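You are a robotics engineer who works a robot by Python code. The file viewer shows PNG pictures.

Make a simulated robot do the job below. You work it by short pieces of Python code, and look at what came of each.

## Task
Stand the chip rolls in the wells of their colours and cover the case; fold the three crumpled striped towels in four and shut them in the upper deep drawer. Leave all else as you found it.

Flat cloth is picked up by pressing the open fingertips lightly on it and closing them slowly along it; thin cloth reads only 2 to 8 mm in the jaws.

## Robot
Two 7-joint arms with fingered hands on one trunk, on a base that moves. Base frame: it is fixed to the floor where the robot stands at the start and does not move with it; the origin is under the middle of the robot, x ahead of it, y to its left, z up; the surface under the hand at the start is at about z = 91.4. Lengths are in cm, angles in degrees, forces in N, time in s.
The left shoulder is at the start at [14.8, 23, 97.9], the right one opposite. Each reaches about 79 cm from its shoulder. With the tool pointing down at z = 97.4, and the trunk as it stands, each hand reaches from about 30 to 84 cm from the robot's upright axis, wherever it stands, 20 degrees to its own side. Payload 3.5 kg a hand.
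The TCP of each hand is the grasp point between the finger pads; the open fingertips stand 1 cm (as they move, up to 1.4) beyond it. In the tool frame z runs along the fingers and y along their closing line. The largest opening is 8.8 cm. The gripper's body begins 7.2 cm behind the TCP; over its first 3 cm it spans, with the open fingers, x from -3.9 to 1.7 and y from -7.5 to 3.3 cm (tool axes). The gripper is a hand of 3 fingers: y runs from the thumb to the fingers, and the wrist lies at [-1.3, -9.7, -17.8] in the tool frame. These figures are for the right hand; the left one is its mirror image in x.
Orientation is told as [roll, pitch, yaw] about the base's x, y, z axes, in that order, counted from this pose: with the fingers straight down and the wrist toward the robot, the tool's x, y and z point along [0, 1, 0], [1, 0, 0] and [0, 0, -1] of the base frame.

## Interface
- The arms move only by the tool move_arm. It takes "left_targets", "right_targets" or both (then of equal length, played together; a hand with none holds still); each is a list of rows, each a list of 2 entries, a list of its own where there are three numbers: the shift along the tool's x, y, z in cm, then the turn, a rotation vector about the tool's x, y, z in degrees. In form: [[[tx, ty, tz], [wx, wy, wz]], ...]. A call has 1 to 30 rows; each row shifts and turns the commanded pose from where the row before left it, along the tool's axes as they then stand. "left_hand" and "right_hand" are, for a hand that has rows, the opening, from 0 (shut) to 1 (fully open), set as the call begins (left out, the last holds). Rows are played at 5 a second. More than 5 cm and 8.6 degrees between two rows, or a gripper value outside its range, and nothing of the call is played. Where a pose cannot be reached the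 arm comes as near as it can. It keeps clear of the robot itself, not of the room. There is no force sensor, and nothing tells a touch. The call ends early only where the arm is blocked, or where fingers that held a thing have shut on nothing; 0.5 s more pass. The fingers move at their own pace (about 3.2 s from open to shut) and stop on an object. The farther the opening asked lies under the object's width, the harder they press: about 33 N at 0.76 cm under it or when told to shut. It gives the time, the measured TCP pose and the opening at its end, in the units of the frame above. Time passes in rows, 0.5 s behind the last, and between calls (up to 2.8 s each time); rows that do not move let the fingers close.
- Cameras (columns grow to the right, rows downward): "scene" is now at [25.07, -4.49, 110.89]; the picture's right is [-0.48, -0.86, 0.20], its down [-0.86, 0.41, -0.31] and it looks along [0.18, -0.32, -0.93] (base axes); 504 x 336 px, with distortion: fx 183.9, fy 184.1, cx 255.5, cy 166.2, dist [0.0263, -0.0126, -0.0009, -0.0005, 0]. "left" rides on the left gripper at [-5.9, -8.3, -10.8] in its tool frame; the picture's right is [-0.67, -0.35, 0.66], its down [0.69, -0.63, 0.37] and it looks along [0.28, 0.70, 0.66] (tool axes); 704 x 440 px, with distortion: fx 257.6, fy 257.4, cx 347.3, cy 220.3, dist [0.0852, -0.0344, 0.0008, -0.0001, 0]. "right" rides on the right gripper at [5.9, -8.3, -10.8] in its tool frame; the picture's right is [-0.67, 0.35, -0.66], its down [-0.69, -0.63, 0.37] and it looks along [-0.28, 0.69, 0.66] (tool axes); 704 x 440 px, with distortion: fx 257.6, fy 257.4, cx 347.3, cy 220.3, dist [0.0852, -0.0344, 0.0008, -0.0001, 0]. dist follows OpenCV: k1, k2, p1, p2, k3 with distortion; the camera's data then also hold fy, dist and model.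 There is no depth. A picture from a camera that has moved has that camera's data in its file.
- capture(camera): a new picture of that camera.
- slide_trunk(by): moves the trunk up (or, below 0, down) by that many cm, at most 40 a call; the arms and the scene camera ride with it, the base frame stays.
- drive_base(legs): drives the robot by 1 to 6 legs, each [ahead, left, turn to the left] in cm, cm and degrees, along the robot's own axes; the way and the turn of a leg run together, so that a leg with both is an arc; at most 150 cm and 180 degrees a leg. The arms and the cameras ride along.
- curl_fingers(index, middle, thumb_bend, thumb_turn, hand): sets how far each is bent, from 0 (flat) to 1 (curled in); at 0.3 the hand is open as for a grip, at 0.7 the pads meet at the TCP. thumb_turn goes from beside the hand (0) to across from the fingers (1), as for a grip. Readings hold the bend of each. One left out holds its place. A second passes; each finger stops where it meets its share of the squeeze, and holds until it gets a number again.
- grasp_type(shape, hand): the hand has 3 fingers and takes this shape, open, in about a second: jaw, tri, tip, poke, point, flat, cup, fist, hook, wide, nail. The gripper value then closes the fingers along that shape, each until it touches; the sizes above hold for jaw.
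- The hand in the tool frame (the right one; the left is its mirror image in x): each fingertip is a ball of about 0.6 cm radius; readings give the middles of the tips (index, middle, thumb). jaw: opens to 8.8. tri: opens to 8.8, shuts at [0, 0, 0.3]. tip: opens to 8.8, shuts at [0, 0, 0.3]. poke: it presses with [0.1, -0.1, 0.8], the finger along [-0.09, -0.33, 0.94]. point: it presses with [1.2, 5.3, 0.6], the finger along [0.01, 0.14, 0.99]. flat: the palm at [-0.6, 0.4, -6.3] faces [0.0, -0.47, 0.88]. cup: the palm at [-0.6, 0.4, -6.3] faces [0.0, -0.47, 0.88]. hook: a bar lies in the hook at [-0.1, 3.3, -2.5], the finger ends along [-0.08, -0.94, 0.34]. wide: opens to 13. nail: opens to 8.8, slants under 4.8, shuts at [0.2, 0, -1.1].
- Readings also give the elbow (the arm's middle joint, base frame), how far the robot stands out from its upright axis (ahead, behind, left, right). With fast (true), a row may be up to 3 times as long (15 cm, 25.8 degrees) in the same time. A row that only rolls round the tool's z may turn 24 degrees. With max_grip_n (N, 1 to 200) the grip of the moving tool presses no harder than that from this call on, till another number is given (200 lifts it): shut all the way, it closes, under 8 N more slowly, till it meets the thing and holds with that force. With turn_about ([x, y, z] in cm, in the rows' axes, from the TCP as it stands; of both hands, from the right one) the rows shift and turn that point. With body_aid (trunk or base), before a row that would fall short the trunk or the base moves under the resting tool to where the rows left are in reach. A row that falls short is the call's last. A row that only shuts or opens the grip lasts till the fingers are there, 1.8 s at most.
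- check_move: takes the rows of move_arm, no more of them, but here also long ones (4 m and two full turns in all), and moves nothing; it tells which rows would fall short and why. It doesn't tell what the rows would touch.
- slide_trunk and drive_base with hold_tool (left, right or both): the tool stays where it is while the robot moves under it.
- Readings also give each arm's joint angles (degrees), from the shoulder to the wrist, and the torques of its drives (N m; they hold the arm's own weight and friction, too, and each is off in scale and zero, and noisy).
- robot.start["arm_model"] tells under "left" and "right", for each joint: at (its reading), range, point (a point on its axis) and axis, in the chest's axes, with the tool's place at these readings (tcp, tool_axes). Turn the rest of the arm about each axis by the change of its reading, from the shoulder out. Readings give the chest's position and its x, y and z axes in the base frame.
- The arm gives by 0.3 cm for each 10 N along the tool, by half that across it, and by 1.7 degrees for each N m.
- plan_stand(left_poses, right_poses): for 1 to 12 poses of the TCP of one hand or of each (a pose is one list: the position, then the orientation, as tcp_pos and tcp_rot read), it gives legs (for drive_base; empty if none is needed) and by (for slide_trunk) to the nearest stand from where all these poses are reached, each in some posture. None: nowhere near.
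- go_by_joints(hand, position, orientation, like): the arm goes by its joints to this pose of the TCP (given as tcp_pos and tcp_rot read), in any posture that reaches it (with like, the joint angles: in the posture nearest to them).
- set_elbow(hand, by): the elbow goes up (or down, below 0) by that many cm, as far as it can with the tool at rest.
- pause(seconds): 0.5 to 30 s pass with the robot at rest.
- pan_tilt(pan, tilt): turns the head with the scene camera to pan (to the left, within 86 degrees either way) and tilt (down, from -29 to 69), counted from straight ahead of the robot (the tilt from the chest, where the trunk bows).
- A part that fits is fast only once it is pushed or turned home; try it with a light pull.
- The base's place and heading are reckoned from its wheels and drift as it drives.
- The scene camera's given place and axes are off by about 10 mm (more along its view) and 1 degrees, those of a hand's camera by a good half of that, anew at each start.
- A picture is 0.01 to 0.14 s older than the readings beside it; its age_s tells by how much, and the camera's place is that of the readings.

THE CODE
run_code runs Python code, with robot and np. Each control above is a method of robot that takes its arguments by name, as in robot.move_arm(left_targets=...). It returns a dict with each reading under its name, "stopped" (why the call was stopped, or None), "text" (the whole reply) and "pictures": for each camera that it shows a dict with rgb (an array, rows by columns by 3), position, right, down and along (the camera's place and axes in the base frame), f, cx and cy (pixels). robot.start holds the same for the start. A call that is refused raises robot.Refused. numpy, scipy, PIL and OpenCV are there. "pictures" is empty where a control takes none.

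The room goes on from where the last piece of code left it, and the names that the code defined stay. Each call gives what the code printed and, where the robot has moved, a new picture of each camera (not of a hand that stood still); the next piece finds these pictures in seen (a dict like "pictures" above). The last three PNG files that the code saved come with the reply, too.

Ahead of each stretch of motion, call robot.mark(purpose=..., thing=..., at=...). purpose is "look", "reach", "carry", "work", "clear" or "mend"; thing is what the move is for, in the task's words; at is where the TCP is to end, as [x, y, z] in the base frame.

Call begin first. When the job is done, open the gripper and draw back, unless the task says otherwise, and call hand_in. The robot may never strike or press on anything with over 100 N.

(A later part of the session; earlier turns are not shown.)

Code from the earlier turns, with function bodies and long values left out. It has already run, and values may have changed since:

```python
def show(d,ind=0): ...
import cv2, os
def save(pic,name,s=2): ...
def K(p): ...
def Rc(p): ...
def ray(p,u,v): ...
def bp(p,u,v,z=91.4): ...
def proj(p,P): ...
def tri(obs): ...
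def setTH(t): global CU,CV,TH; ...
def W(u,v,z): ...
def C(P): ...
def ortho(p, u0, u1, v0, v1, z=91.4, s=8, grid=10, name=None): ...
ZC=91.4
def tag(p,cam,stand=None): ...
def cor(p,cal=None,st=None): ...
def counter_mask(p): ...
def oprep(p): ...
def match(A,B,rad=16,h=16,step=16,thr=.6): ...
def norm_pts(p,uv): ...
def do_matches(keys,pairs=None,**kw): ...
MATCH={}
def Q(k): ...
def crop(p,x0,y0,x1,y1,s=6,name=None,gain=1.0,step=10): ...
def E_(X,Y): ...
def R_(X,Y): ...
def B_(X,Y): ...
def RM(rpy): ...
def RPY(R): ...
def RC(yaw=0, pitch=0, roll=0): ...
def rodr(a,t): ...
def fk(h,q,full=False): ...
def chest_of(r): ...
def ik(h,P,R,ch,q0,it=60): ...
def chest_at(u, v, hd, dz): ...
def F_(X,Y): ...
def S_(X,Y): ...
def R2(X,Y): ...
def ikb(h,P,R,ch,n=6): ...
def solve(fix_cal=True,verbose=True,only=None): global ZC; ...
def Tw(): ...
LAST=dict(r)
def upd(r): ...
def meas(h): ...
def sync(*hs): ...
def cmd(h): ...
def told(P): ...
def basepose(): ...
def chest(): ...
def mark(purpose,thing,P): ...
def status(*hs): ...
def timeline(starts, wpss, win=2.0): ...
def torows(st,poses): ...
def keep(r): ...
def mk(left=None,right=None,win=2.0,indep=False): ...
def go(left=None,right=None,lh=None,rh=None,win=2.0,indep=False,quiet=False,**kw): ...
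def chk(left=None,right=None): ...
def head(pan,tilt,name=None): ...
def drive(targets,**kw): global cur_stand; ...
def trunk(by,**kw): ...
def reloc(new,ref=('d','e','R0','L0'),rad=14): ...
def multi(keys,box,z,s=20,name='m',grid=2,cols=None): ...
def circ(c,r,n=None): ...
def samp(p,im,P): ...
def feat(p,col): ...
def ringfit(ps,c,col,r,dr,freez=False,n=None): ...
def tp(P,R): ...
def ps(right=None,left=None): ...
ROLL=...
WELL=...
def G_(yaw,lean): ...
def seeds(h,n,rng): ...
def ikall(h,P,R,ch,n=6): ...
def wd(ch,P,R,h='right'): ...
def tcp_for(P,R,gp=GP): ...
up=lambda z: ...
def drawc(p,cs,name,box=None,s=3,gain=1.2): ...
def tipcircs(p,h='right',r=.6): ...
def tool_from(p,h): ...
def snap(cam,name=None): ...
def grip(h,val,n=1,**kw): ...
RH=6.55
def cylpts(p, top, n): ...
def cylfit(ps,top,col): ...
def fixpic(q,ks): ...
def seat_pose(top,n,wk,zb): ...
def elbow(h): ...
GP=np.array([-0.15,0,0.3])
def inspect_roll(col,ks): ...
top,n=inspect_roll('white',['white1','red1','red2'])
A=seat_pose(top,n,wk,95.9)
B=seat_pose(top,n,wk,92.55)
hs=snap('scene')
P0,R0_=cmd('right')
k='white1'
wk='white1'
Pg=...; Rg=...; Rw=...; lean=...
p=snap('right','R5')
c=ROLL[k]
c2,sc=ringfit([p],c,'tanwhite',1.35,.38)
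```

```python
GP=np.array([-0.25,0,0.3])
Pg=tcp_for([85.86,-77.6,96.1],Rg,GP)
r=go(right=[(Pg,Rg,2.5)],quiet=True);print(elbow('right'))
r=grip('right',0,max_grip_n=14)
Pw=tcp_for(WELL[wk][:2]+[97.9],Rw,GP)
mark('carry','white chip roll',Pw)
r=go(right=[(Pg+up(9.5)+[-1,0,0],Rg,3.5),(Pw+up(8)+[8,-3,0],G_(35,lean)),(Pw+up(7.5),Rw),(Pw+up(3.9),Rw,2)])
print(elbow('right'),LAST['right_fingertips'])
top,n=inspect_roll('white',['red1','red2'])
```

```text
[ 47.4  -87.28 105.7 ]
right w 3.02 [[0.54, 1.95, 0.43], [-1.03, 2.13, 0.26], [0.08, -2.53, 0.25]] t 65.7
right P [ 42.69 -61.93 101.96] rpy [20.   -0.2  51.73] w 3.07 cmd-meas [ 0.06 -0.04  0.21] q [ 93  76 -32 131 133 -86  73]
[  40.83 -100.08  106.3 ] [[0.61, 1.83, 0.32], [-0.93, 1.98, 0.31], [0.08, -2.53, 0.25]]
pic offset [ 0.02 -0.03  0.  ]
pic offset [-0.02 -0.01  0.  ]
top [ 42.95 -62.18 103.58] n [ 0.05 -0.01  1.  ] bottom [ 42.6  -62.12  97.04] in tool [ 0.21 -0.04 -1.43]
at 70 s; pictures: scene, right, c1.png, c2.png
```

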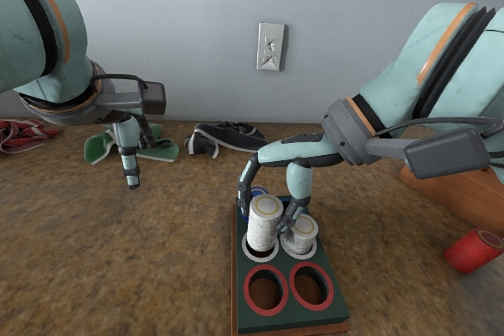

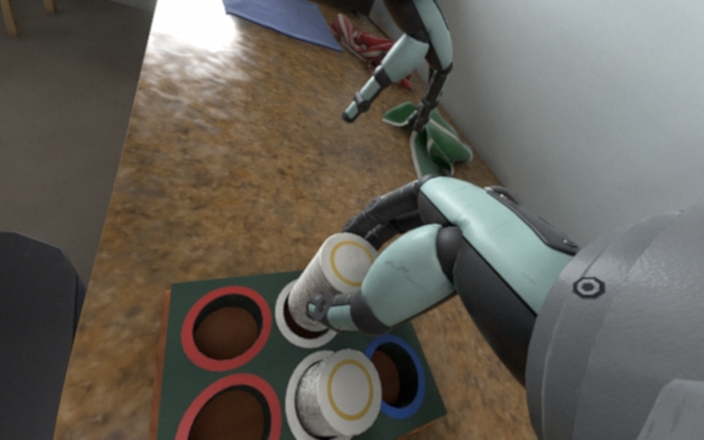

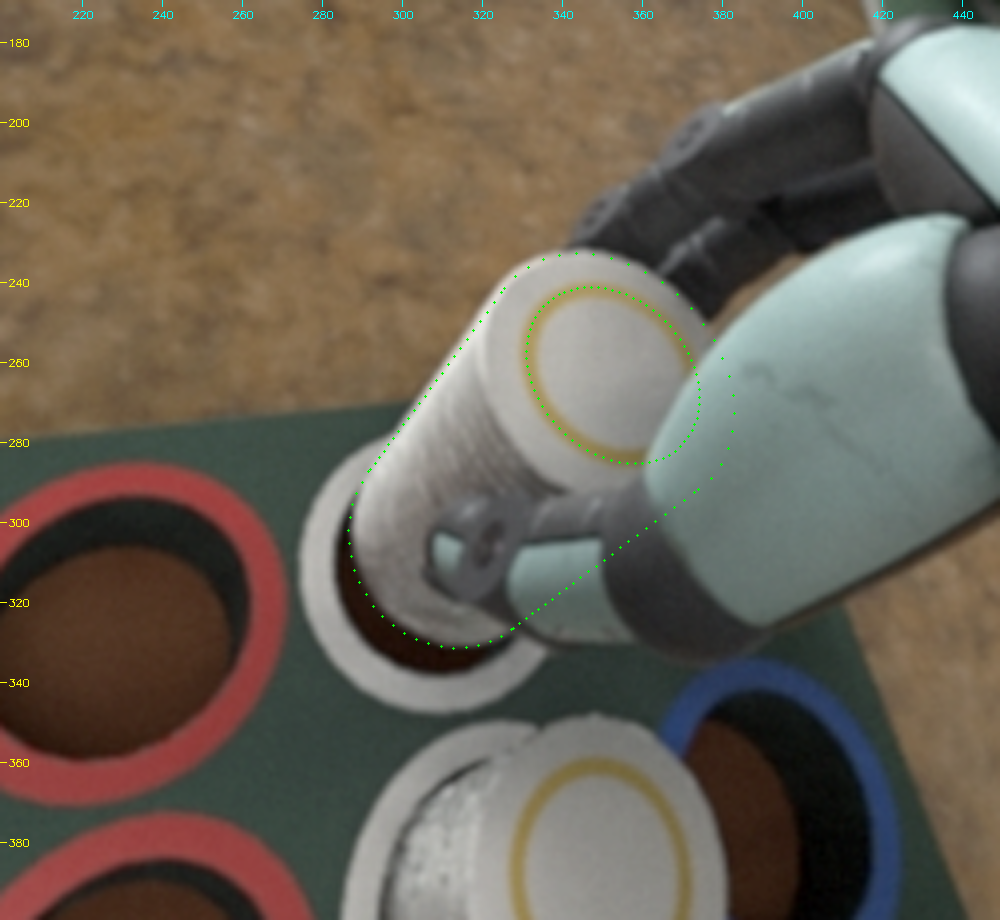

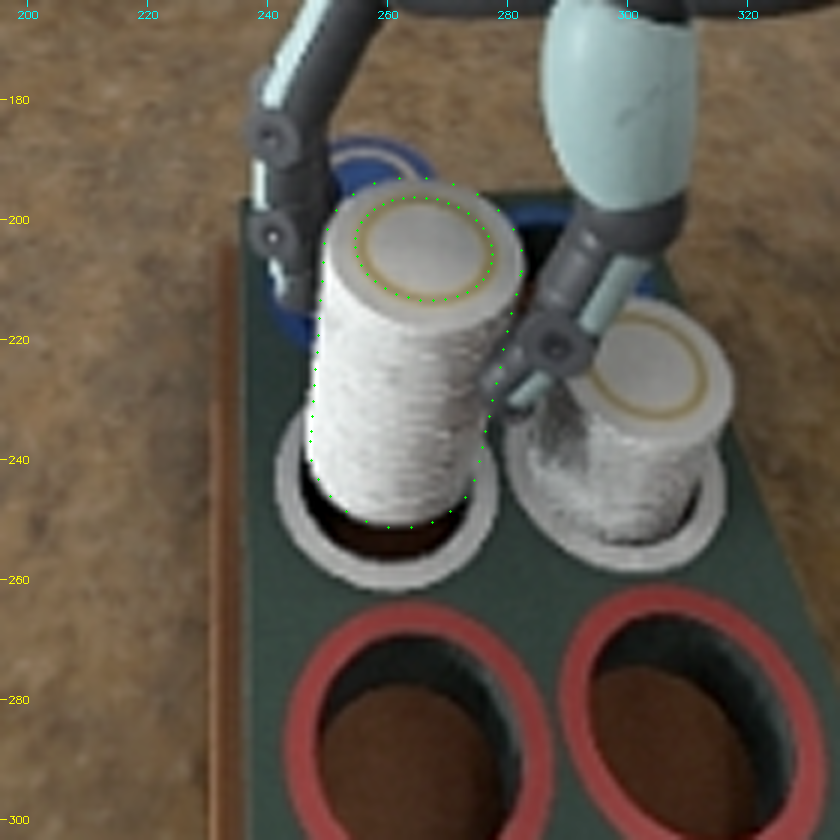

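```python
A=seat_pose(top,n,wk,95.9);B=seat_pose(top,n,wk,92.8)
r=go(right=[(A[0],A[1],1.0,1.2),(B[0],B[1],1.2)],win=1)
print(elbow('right'),LAST['right_fingertips'])
p=snap('right');hs=snap('scene')
c,sc=ringfit([p,hs],WELL[wk][:2]+[99.3],'tanwhite',1.35,.38,True);print(c,sc)
crop(hs,210,160,370,320,s=5,name='c2')
assert abs(c[2]-99.3)<.5 and np.linalg.norm(c[:2]-WELL[wk][:2])<.6 and np.linalg.norm(cmd('right')[0]-meas('right')[0])<.5
mark('clear','white chip roll',cmd('right')[0]+up(7))
r=grip('right',0.58)
P0,R0_=cmd('right');k='red1';GP=np.array([-0.2,0,0.3])
Rg=G_(-10,0);Pg=tcp_for(ROLL[k][:2]+[95.8],Rg,GP)
mark('reach','red chip roll',Pg)
r=go(right=[(P0+up(6),R0_,3),(Pg+up(9)+[-5,3,0],Rg),(Pg+up(5),Rg,3)],rh=0.72)
print(elbow('right'))
p=snap('right','R6');c=ROLL[k];c2,sc=ringfit([p],c,'tanred',1.35,.38);print(c,c2,sc)
drawc(p,[circ(c,1.93),circ(c[:2]+[ZC],1.93)],'c1',(180,120,480,400))
```

```text
right P [ 42.76 -61.87  97.75] rpy [17.1  -1.8  52.23] w 3.07 cmd-meas [-0.04  0.01  0.17] q [ 86  75 -32 136 122 -82  72]
[  40.52 -100.71  104.2 ] [[0.61, 1.83, 0.32], [-0.93, 1.98, 0.31], [0.11, -2.48, 0.18]]
[ 43.01 -62.16  99.32] 76.3
right w 5.09 [[0.48, 3.24, 0.45], [-0.9, 3.12, 0.28], [-0.04, -3.27, 0.34]] t 73.6
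right P [ 75.99 -89.28 100.99] rpy [ 0.2  -0.2  -9.87] w 6.45 cmd-meas [-0.04 -0.    0.11] q [  97   74  -46   71   99 -103   67]
[ 41.61 -98.97 106.8 ]
[75.91000000000001, -89.48, 98.0] [ 75.93 -89.33  98.  ] 49.3
at 78 s; pictures: scene, right, c2.png, c1.png
```

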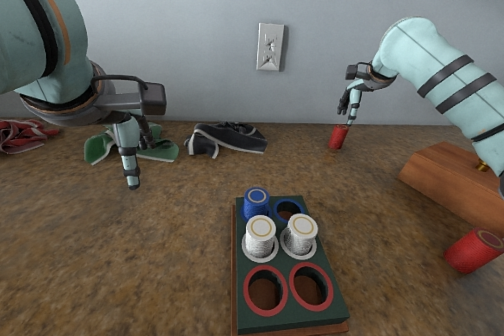

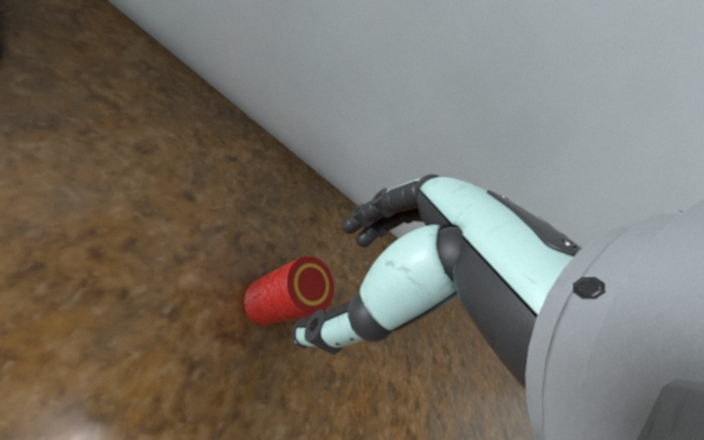

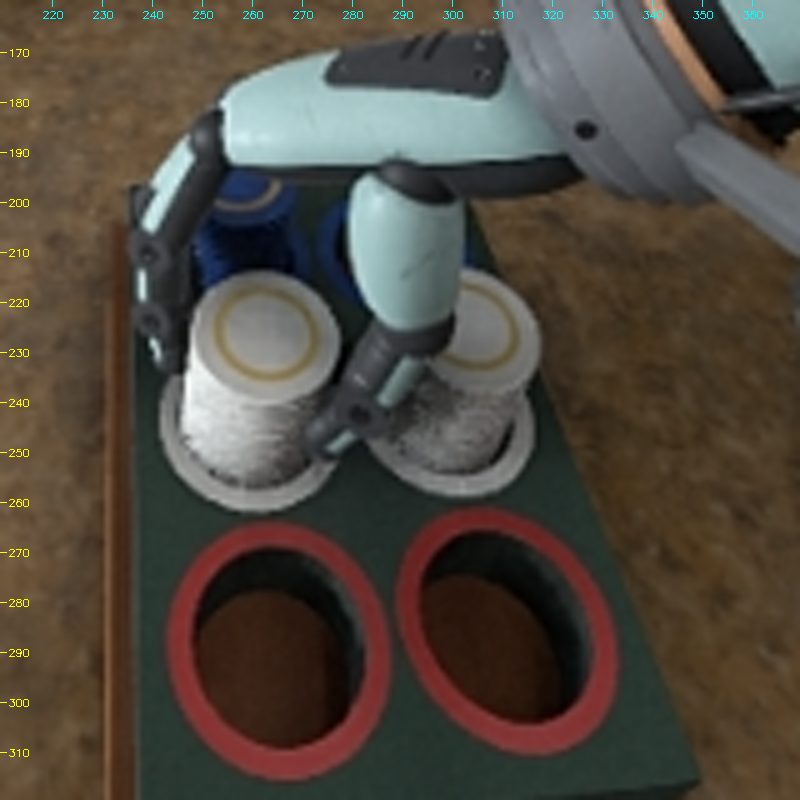

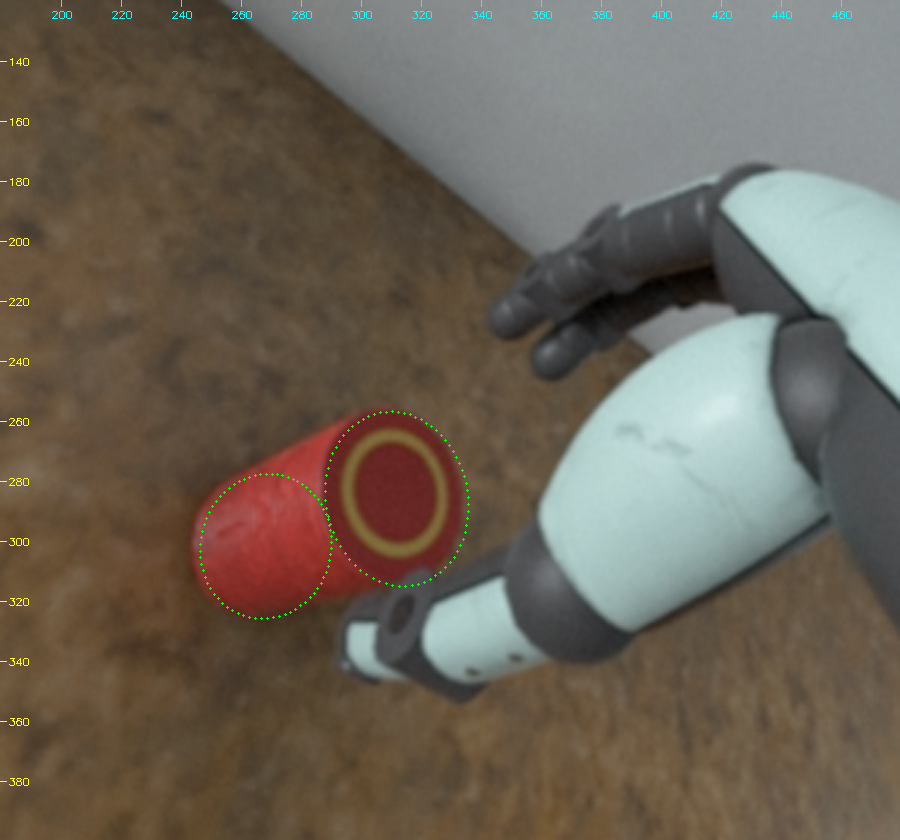

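```python
u_,v_,h_=basepose()
for dz in [15,20,25,30]:
    ch=chest_at(u_,v_,h_,dz);print(dz,{nm:{y:round(wd(ch,P,RC(y))) for y in [-75,-45,0,45]} for nm,P in dict(R1=[37.2,-62.1,97.5],R2=[37.2,-67.8,97.5],R2hi=[37.2,-67.8,105],B2=[48.5,-67.6,97.5],red2=[40.4,-95,96],blue2=[32,-120.5,96],knob=[54.7,-108.7,101],lidhi=[42.9,-65,110]).items()})
r=upd(robot.set_elbow(hand='right',by=5));print(elbow('right'));status('right')
Pg=tcp_for([75.93,-89.38,95.8],Rg,GP)
r=go(right=[(Pg,Rg,2.5)]);print(elbow('right'))
r=grip('right',0,max_grip_n=14)
```

```text
15 {'R1': {-75: 34, -45: 29, 0: 22, 45: 21}, 'R2': {-75: 30, -45: 25, 0: 18, 45: 18}, 'R2hi': {-75: 31, -45: 26, 0: 20, 45: 20}, 'B2': {-75: 38, -45: 33, 0: 28, 45: 29}, 'red2': {-75: 24, -45: 21, 0: 23, 45: 30}, 'blue2': {-75: 34, -45: 35, 0: 42, 45: 49}, 'knob': {-75: 42, -45: 40, 0: 43, 45: 50}, 'lidhi': {-75: 38, -45: 33, 0: 27, 45: 28}}
20 {'R1': {-75: 36, -45: 31, 0: 25, 45: 23}, 'R2': {-75: 32, -45: 27, 0: 21, 45: 21}, 'R2hi': {-75: 31, -45: 26, 0: 20, 45: 20}, 'B2': {-75: 40, -45: 35, 0: 30, 45: 32}, 'red2': {-75: 26, -45: 24, 0: 25, 45: 32}, 'blue2': {-75: 35, -45: 36, 0: 43, 45: 50}, 'knob': {-75: 43, -45: 41, 0: 44, 45: 51}, 'lidhi': {-75: 38, -45: 33, 0: 27, 45: 27}}
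25 {'R1': {-75: 39, -45: 34, 0: 28, 45: 27}, 'R2': {-75: 35, -45: 30, 0: 25, 45: 25}, 'R2hi': {-75: 33, -45: 28, 0: 22, 45: 23}, 'B2': {-75: 43, -45: 39, 0: 34, 45: 35}, 'red2': {-75: 30, -45: 27, 0: 29, 45: 35}, 'blue2': {-75: 38, -45: 38, 0: 44, 45: 51}, 'knob': {-75: 46, -45: 44, 0: 46, 45: 53}, 'lidhi': {-75: 39, -45: 34, 0: 28, 45: 29}}
30 {'R1': {-75: 42, -45: 38, 0: 32, 45: 32}, 'R2': {-75: 39, -45: 34, 0: 29, 45: 30}, 'R2hi': {-75: 36, -45: 31, 0: 26, 45: 26}, 'B2': {-75: 47, -45: 42, 0: 38, 45: 39}, 'red2': {-75: 35, -45: 32, 0: 33, 45: 39}, 'blue2': {-75: 41, -45: 41, 0: 46, 45: 53}, 'knob': {-75: 49, -45: 47, 0: 49, 45: 55}, 'lidhi': {-75: 41, -45: 36, 0: 30, 45: 31}}
[ 39.94 -99.26 111.6 ]
right P [ 76.03 -89.28 101.02] rpy [ 0.2  -0.2  -9.87] w 6.45 cmd-meas [-0.08 -0.    0.08] q [114  79 -77  71 106 -88  64]
right P [ 76.06 -89.13  96.05] rpy [ 0.2  -0.2  -9.87] w 6.45 cmd-meas [-0.09 -0.05  0.05] q [108  81 -77  76 102 -81  66]
[  39.72 -100.25  109.8 ]
right w 3.29 [[0.45, 1.96, 0.29], [-0.91, 2.09, 0.25], [-0.03, -2.48, 0.2]] t 82.1
at 82 s; pictures: scene, right
```

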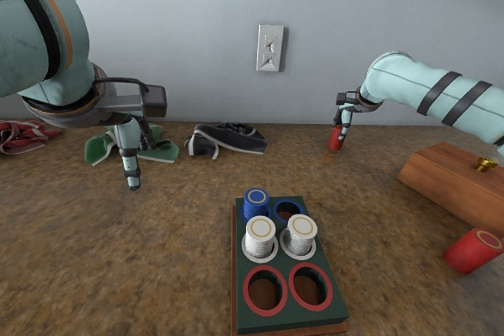

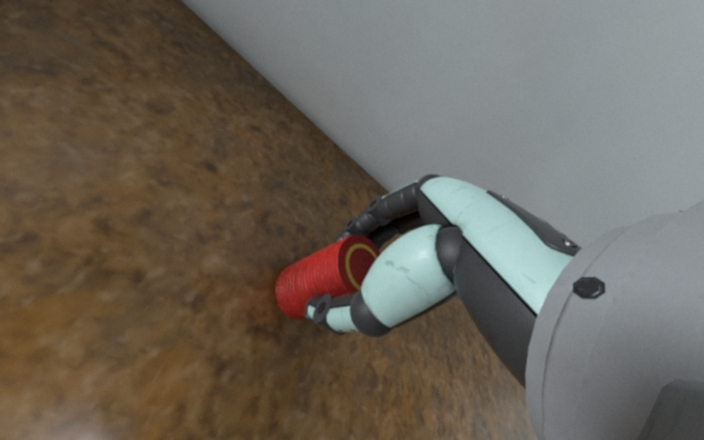

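```python
wk='red1';Rw=G_(-45,0);Pw=tcp_for(WELL[wk][:2]+[97.1],Rw,GP)
mark('carry','red chip roll',Pw)
r=go(right=[(Pg+up(9.5),Rg,3.5),([53,-74,105.5],G_(-30,0))])
r=trunk(26,hold_tool='right');status();print(elbow('right'))
path=[(Pw+up(8),Rw),(Pw+up(4.4),Rw,2)]
t=chk(right=path+[(Pw,Rw)]);assert 'every row is in reach' in t
r=go(right=path)
print(elbow('right'),LAST['right_fingertips'])
hs=head(-12,55);save(hs,'c3')
top,n=inspect_roll('red',['red2'])
```

```text
right P [ 53.   -74.01 105.32] rpy [  0.4   -0.2  -29.77] w 3.14 cmd-meas [0.   0.01 0.18] q [ 149   80  -94  121  140 -128  149]
trunk [-36.6, 8.9] [ -0.04 -59.81 128.91]
left P [ 53.36 -44.41 128.08] rpy [ 0.   -0.3   8.83] w 8.77 cmd-meas [0. 0. 0.] q [112  50 -85  93 108 -89  97]
right P [ 53.01 -73.99 105.2 ] rpy [  0.3   -0.1  -29.77] w 3.04 cmd-meas [0. 0. 0.] q [  93   59 -103  113   85  -94  150]
[ 36.01 -94.84 136.3 ]
right hand would fall short: row 1, 2, 3 (row 1: the arm would meet the robot's body; short by 6.5 cm and 5.0 degrees; another posture of the arm reaches the last pose; with body_aid the robot looks for a place from which the rows are in reach)
right fingertips at the last pose, as now bent (base frame): [[57.0, -48.3, 97.1], [56.4, -49.6, 97.2], [52.8, -46.8, 97.3]]
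Traceback (most recent call last):
  File "code37", line 7, in <module>
    t=chk(right=path+[(Pw,Rw)]);assert 'every row is in reach' in t
                                       ^^^^^^^^^^^^^^^^^^^^^^^^^^^^
AssertionError
at 89 s; pictures: scene, right, left
```

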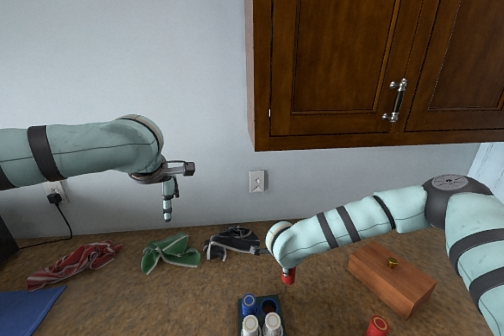

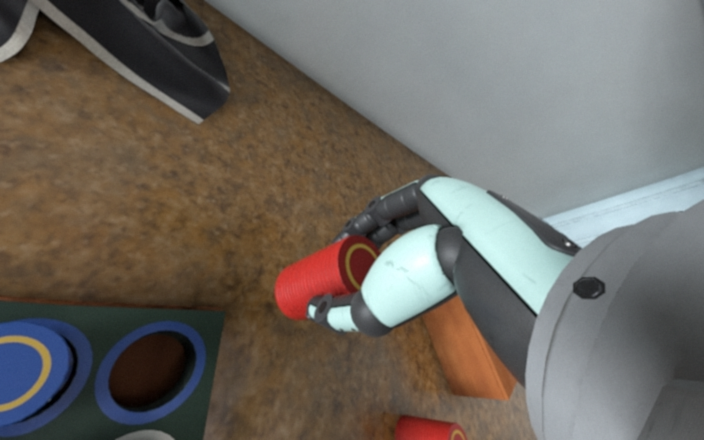

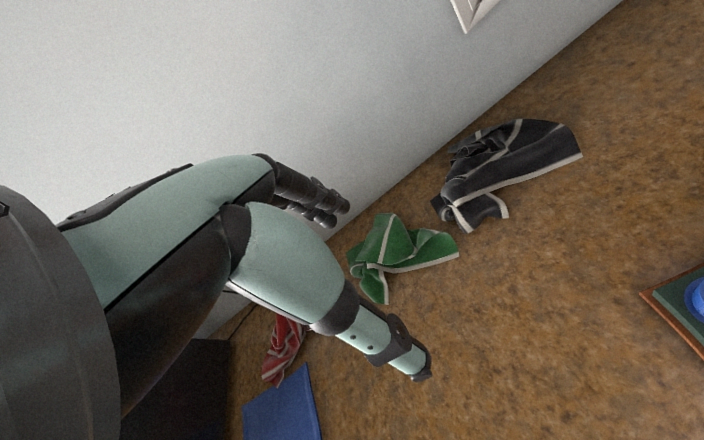

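```python
for wk in ['red1','red2']:
  for y in [-45,-30,30,45,60,90]:
    Rw=G_(y,0);Pw=tcp_for(WELL[wk][:2]+[97.1],Rw,GP)
    print(wk,y,end=' ');t=robot.check_move(right_targets=torows(cmd('right'),[(Pw+up(8),Rw),(Pw+up(4.4),Rw),(Pw,Rw)]))['text'];print(t.split('\n')[0][:200])
```

```text
red1 -45 right hand would fall short: row 1, 2, 3 (row 1: the arm would meet the robot's body; short by 6.5 cm and 5.0 degrees; another posture of the arm reaches the last pose; with body_aid the robot looks f
red1 -30 right hand would fall short: row 1, 2, 3 (row 1: joint 3, 7 at its end (1 is at the shoulder); short by 7.4 cm and 0.0 degrees; another posture of the arm reaches the last pose; with body_aid the robo
red1 30 every row is in reach
red1 45 every row is in reach
red1 60 every row is in reach
red1 90 every row is in reach
red2 -45 right hand would fall short: row 1, 2, 3 (row 1: joint 3, 7 at its end (1 is at the shoulder); short by 7.5 cm and 7.0 degrees; another posture of the arm reaches the last pose; with body_aid the robo
red2 -30 right hand would fall short: row 1, 2, 3 (row 1: joint 7 at its end (1 is at the shoulder); short by 7.2 cm and 0.0 degrees; another posture of the arm reaches the last pose; with body_aid the robot l
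red2 30 every row is in reach
red2 45 every row is in reach
red2 60 every row is in reach
red2 90 every row is in reach
at 89 s; pictures: scene
```

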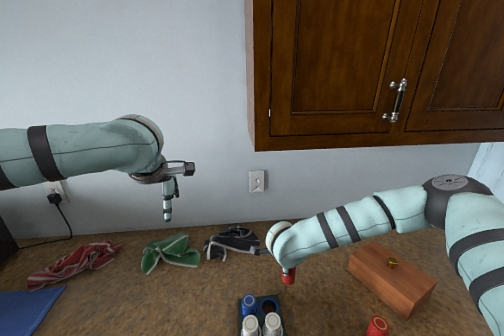

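```python
wk='red2';Rw=G_(65,0);Pw=tcp_for(WELL[wk][:2]+[97.1],Rw,GP)
mark('carry','red chip roll',Pw)
path=[(Pw+up(8)+[2,-2,0],G_(55,0)),(Pw+up(6.5),Rw),(Pw+up(4.4),Rw,2)]
t=chk(right=path+[(Pw,Rw)]);assert 'every row is in reach' in t
r=go(right=path)
print(elbow('right'),LAST['right_fingertips'])
hs=head(-15,55);save(hs,'c3')
top,n=inspect_roll('red',['red1'])
```

```text
every row is in reach
right fingertips at the last pose, as now bent (base frame): [[56.2, -51.5, 97.1], [57.7, -51.5, 97.2], [56.2, -55.9, 97.3]]
right P [ 37.04 -67.59 101.99] rpy [ 0.1  -0.1  64.83] w 3.06 cmd-meas [ 0.04 -0.08 -0.19] q [  84   72 -106  136   50  -36   60]
[  31.92 -101.61  134.6 ] [[0.52, 1.85, 0.25], [-0.85, 2.01, 0.37], [0.08, -2.48, 0.29]]
pic offset [0.04 0.04 0.  ]
pic offset [0.02 0.02 0.  ]
top [ 37.34 -67.88 103.96] n [0.03 0.01 1.  ] bottom [ 37.16 -67.91  97.41] in tool [-0.33 -0.07 -2.16]
at 94 s; pictures: scene, right, c3.png, c1.png, c2.png
```

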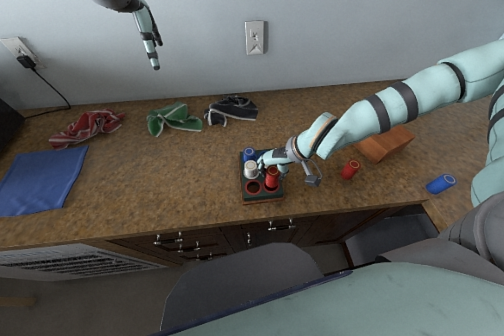

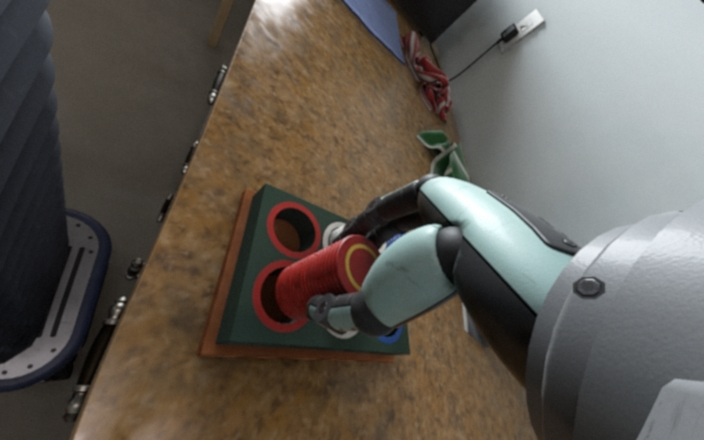

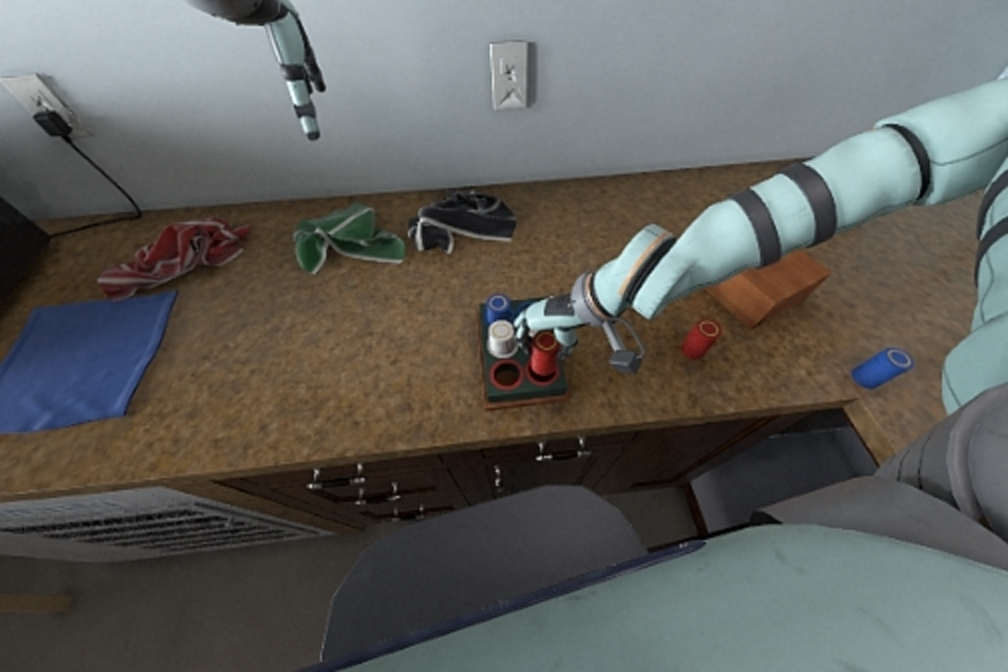

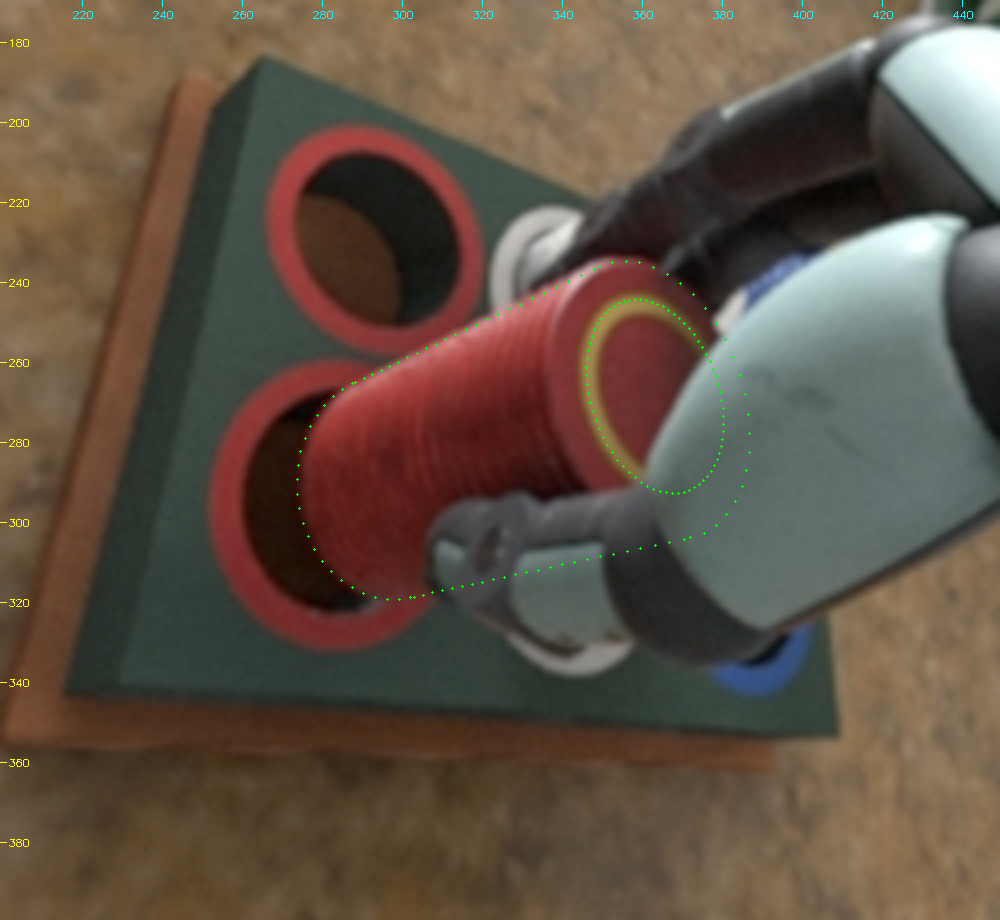

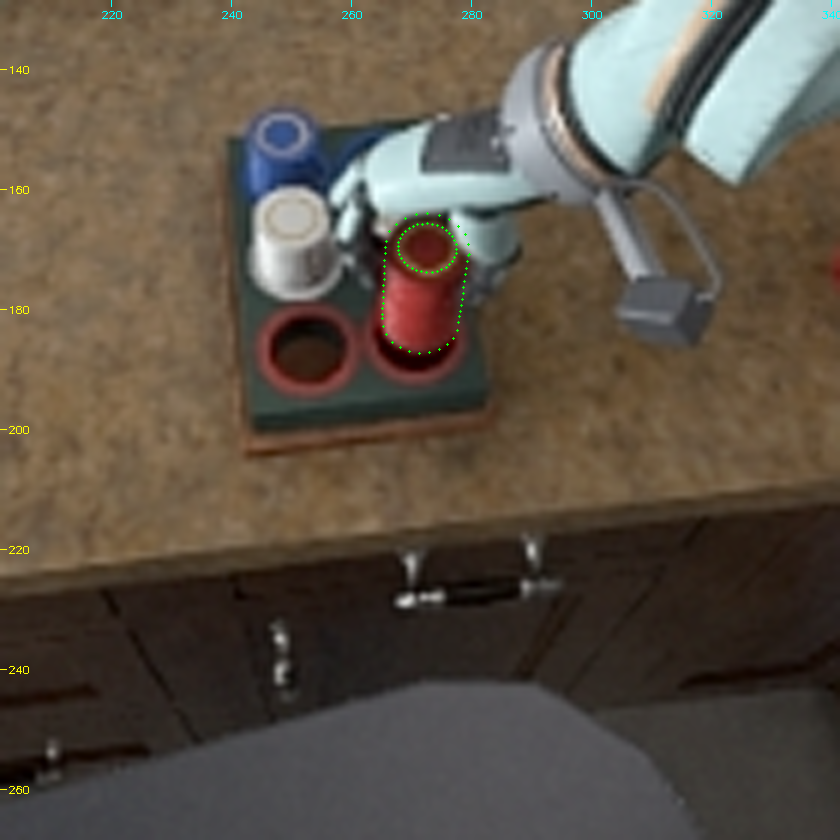

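```python
def seat_release(top,n,wk,col,zb=92.65,op=0.6):
    A=seat_pose(top,n,wk,95.9);B=seat_pose(top,n,wk,zb)
    r=go(right=[(A[0],A[1],1.0,1.2),(B[0],B[1],1.2)],win=1)
    p=snap('right');hs=snap('scene')
    c,sc=ringfit([p,hs],WELL[wk][:2]+[zb+RH],'tan'+col,1.35,.38,True);print('seated top',c,sc)
    crop(p,200,170,450,400,s=3,name='c2')
    assert abs(c[2]-zb-RH)<.5 and np.linalg.norm(c[:2]-WELL[wk][:2])<.6 and np.linalg.norm(cmd('right')[0]-meas('right')[0])<.5
    mark('clear',col+' chip roll',cmd('right')[0]+up(7))
    grip('right',op)
def approach(k,Rg,z=96.0,via=[]):
    P0,R0_=cmd('right');Pg=tcp_for(ROLL[k][:2]+[z],Rg,GP)
    path=[(P0+up(5.5),R0_,3)]+via+[(Pg+up(7),Rg),(Pg+up(4.7),Rg,3)]
    t=chk(right=path+[(Pg,Rg)]);assert 'every row is in reach' in t
    mark('reach',k[:-1]+' chip roll',Pg)
    r=go(right=path,rh=0.72);print(elbow('right'))
    p=snap('right');c=ROLL[k];c2,sc=ringfit([p],c,'tan'+k[:-1],1.35,.38);print(c,c2,sc)
    drawc(p,[circ(c2,1.93),circ([c2[0],c2[1],ZC],1.93)],'c1',(180,120,480,400))
    return c2
seat_release(top,n,wk,'red')
Rg=G_(40,0);c2=approach('red2',Rg)
```

```text
right P [ 37.07 -67.51  97.26] rpy [-1.2  -1.   64.83] w 3.05 cmd-meas [-0.01 -0.04 -0.23] q [  73   68 -103  132   38  -38   64]
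seated top [ 37.35 -67.9   99.38] 53.6
right w 5.26 [[0.55, 3.33, 0.41], [-1.04, 3.25, 0.3], [-0.01, -3.34, 0.2]] t 97.8
every row is in reach
right fingertips at the last pose, as now bent (base frame): [[69.2, -75.2, 96.0], [70.4, -76.1, 96.1], [66.1, -81.0, 96.2]]
right P [ 40.19 -94.82 101.13] rpy [-0.1  -0.1  40.03] w 6.26 cmd-meas [ 0.05  0.04 -0.13] q [  88  112 -126  122  109  -14  -22]
[  13.82 -111.08  138.1 ]
[40.37, -94.92999999999999, 98.0] [ 40.48 -94.79  98.  ] 69.7
at 101 s; pictures: scene, right, c2.png, c1.png
```

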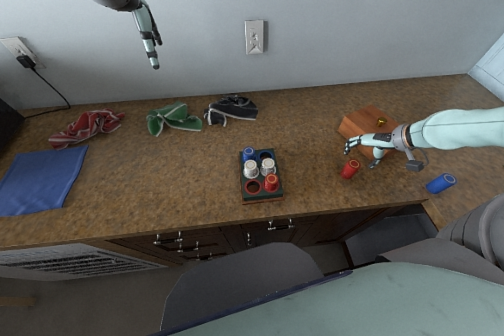

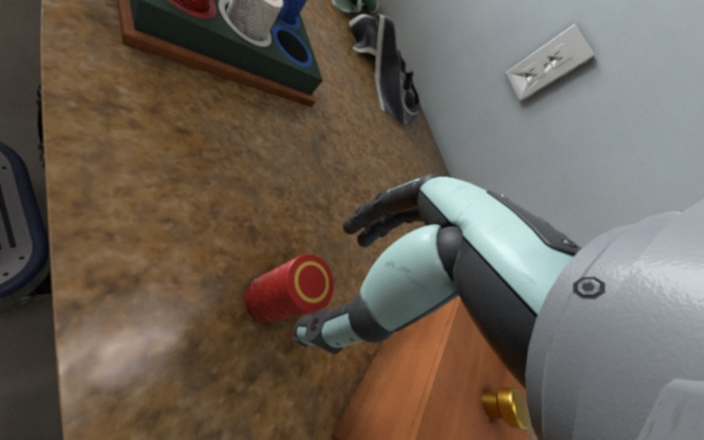

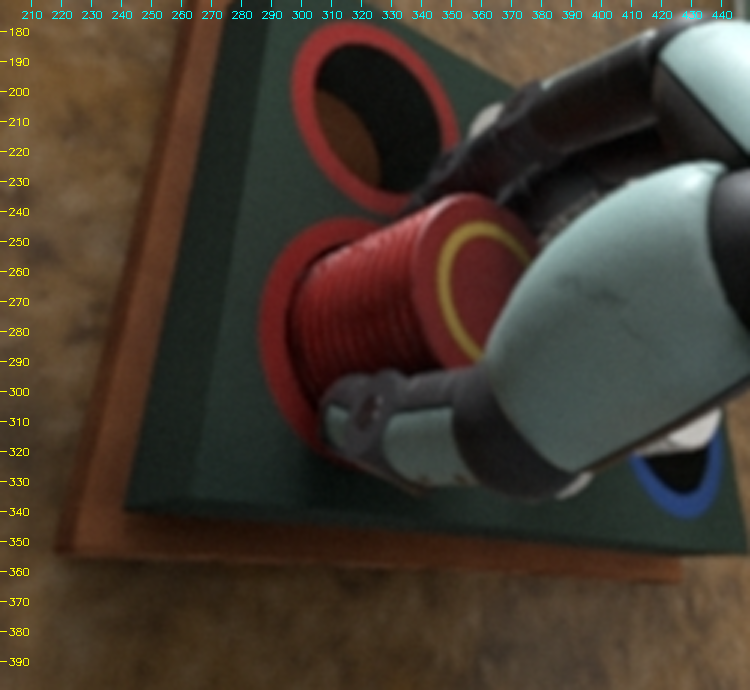

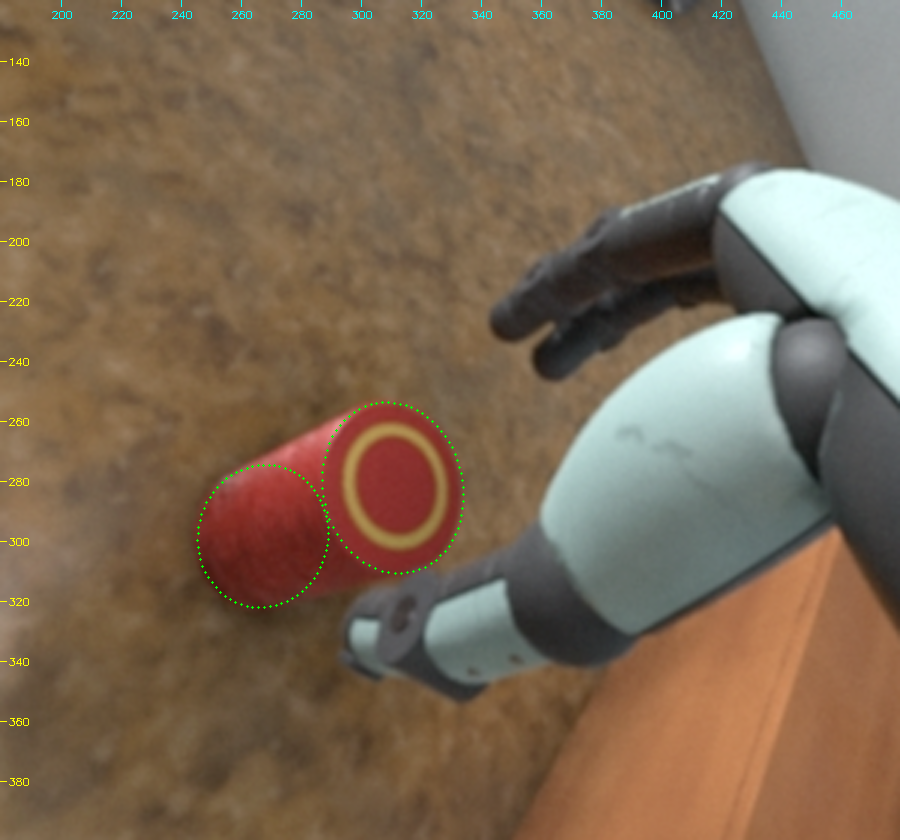

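```python
snap('right','R7')
_fix=fixpic
def fixpic(q,ks): return _fix(q,ks) if ks else q
def pick_carry(c2,Rg,col,wk,Rw,z=96.1,via=[],ks=[]):
    Pg=tcp_for([c2[0],c2[1],z],Rg,GP);Pw=tcp_for(WELL[wk][:2]+[z+1.2],Rw,GP)
    path=[(Pg+up(9.5),Rg,3.5)]+via+[(Pw+up(8.3),Rw),(Pw+up(4.2),Rw,2)]
    t=chk(right=[(Pg,Rg)]+path+[(Pw,Rw)]);assert 'every row is in reach' in t
    go(right=[(Pg,Rg,2.5)],quiet=True);grip('right',0,max_grip_n=14)
    mark('carry',col+' chip roll',Pw)
    go(right=path);print(elbow('right'),LAST['right_fingertips'])
    return inspect_roll(col,ks)
wk='red1';top,n=pick_carry([40.44,-94.83],Rg,'red',wk,G_(50,0))
```

```text
every row is in reach
right fingertips at the last pose, as now bent (base frame): [[55.7, -44.4, 97.4], [57.1, -44.9, 97.5], [53.3, -51.6, 97.5]]
right w 3.26 [[0.49, 2.18, 0.29], [-0.97, 2.23, 0.32], [0.02, -2.39, 0.24]] t 104.3
right P [ 37.12 -62.04 101.97] rpy [-0.1  -0.3  49.63] w 3.23 cmd-meas [-0.09  0.03 -0.17] q [ 81  58 -98 136  49 -62  93]
[ 35.87 -96.26 131.3 ] [[0.48, 2.14, 0.25], [-0.9, 2.12, 0.29], [-0.02, -2.28, 0.26]]
top [ 37.58 -62.1  103.22] n [ 0.06 -0.03  1.  ] bottom [ 37.2  -61.93  96.68] in tool [-0.48  0.28 -1.42]
at 108 s; pictures: scene, right, c1.png, c2.png
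```

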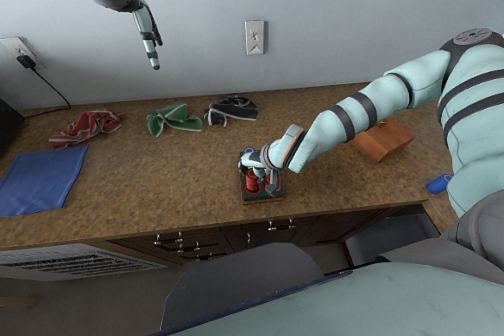

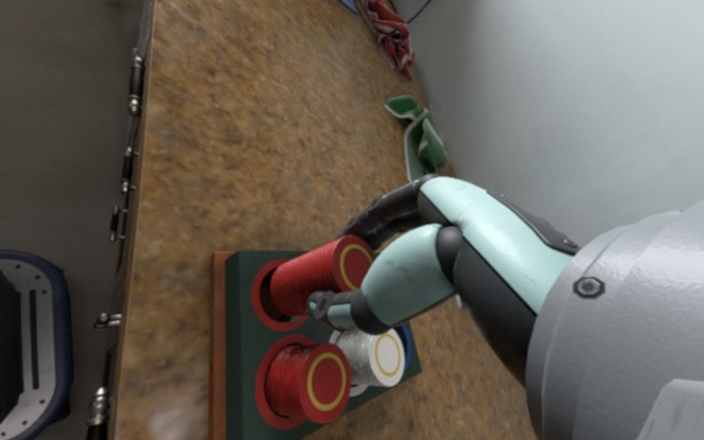

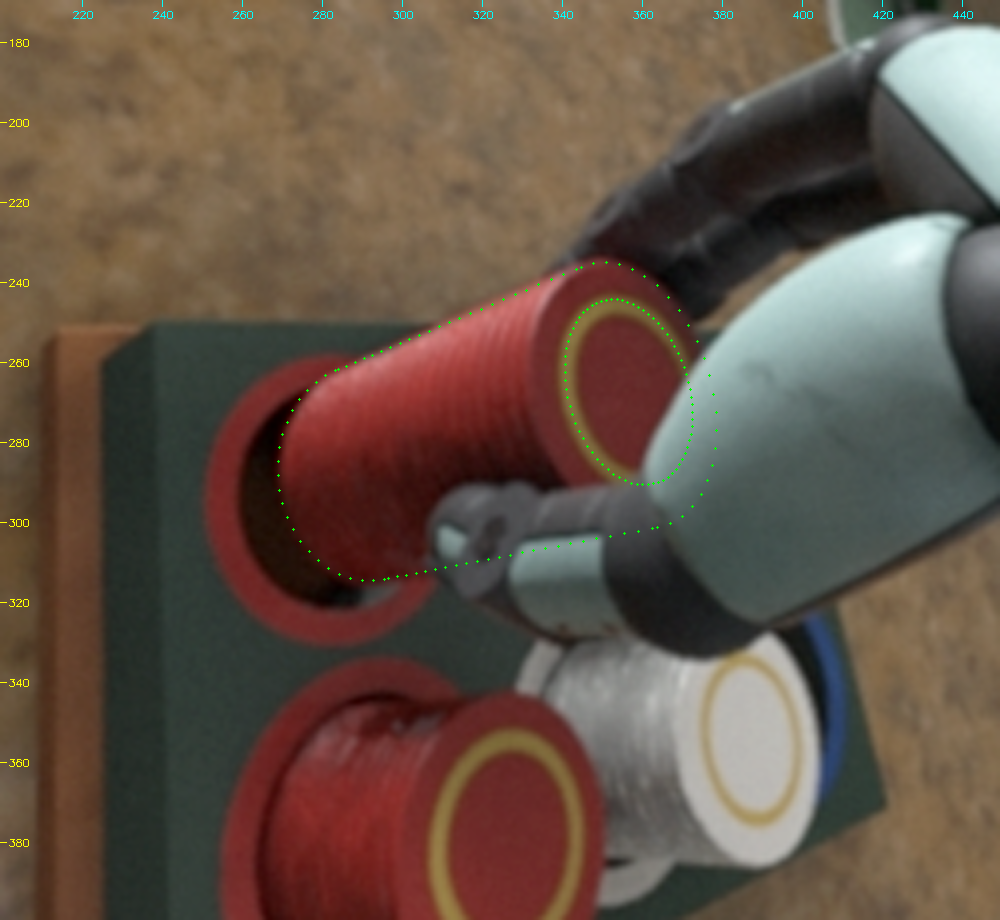

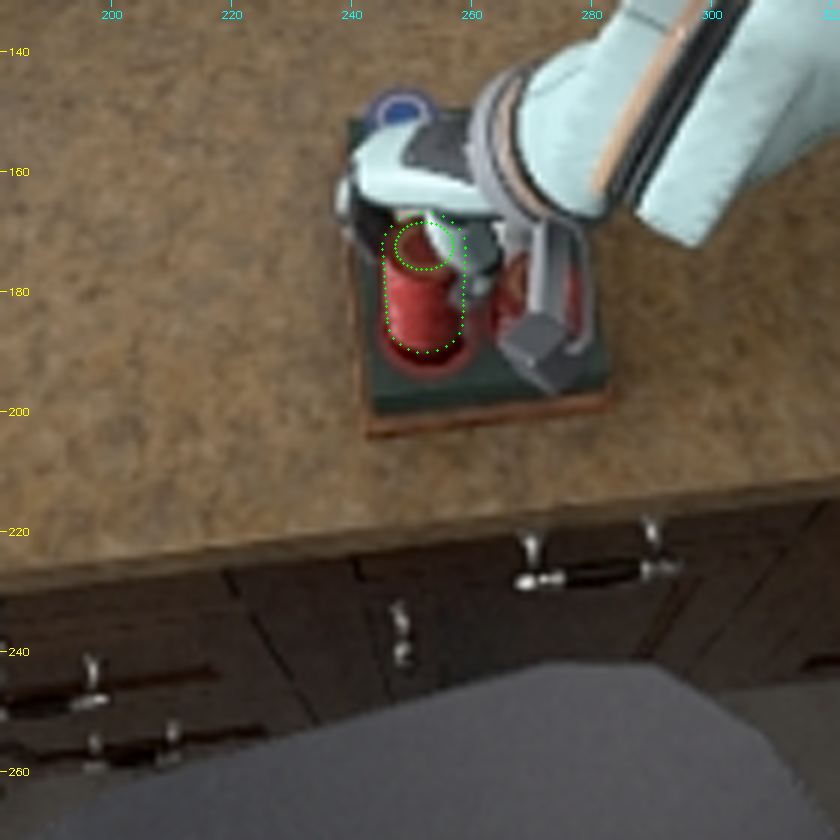

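```python
def depthfix(top,n):
    p=snap('right');P,R=meas('right');ft=np.array(LAST['right_fingertips']);yc=((ft[0,1]+ft[1,1])/2+0.1+ft[2,1])/2
    c=p['position'];g=top-n*1.9;yg=(R.T@(g-P))[1];d=(g-c)/np.linalg.norm(g-c);s=(yc-yg)/(R.T@d)[1]
    print('y fit',yg,'y tips',yc,'shift',s);top=top+d*s*.8;print(top,top-n*RH);return top
top=depthfix(top,n)
seat_release(top,n,wk,'red')
Rg=G_(-10,0);c2=approach('blue2',Rg,via=[([35,-100,104.5],G_(20,0))])
```

```text
y fit 0.18475196265056734 y tips -0.02499999999999991 shift -0.39613581790408037
[ 37.38 -62.15 103.46] [ 36.99 -61.97  96.92]
right P [ 36.97 -62.07  97.8 ] rpy [-3.6  -1.2  49.63] w 3.23 cmd-meas [-0.03  0.03 -0.28] q [ 74  54 -99 133  40 -67  96]
seated top [ 37.43 -62.17  99.07] 53.9
right w 5.14 [[0.45, 3.19, 0.3], [-0.94, 3.27, 0.32], [-0.01, -3.26, 0.22]] t 111.1
right hand would fall short: row 2 (row 2: joint 4 at its end (1 is at the shoulder); short by 28.4 cm and 23.0 degrees; another posture of the arm reaches the last pose; with body_aid the robot looks for a place from which the rows are in reach)
right fingertips at the last pose, as now bent (base frame): [[71.0, -104.2, 96.1], [71.2, -105.6, 96.1], [64.6, -105.5, 96.2]]
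Traceback (most recent call last):
  File "code42", line 8, in <module>
    Rg=G_(-10,0);c2=approach('blue2',Rg,via=[([35,-100,104.5],G_(20,0))])
                    ~~~~~~~~^^^^^^^^^^^^^^^^^^^^^^^^^^^^^^^^^^^^^^^^^^^^^
  File "code40", line 14, in approach
    t=chk(right=path+[(Pg,Rg)]);assert 'every row is in reach' in t
                                       ^^^^^^^^^^^^^^^^^^^^^^^^^^^^
AssertionError
at 111 s; pictures: scene, right, c2.png
```

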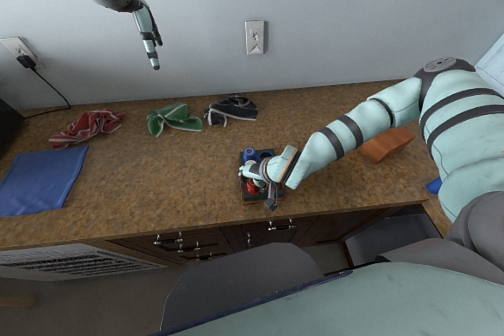

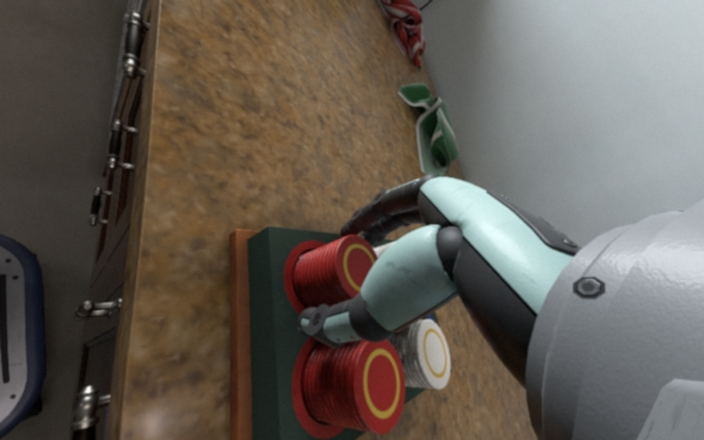

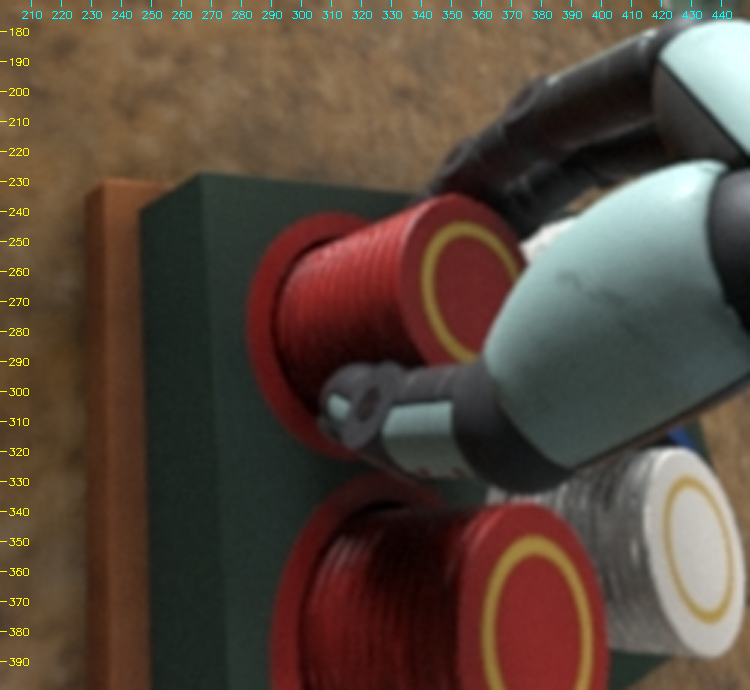

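```python
Rg=G_(15,0);c2=approach('blue2',Rg,via=[([42,-80,103.5],G_(48,0)),([39,-102,103.5],G_(32,0))])
```

```text
every row is in reach
right fingertips at the last pose, as now bent (base frame): [[70.2, -103.0, 96.1], [71.0, -104.1, 96.1], [65.0, -106.9, 96.2]]
right P [  31.89 -120.33  101.07] rpy [ 0.1   0.   14.83] w 6.17 cmd-meas [ 0.11 -0.01 -0.07] q [ 109  137 -145   89  150  -42  -57]
[   1.39 -111.15  133.5 ]
[32.05, -120.53, 98.0] [  32.14 -120.36   98.  ] 83.6
at 116 s; pictures: scene, right, c1.png
```

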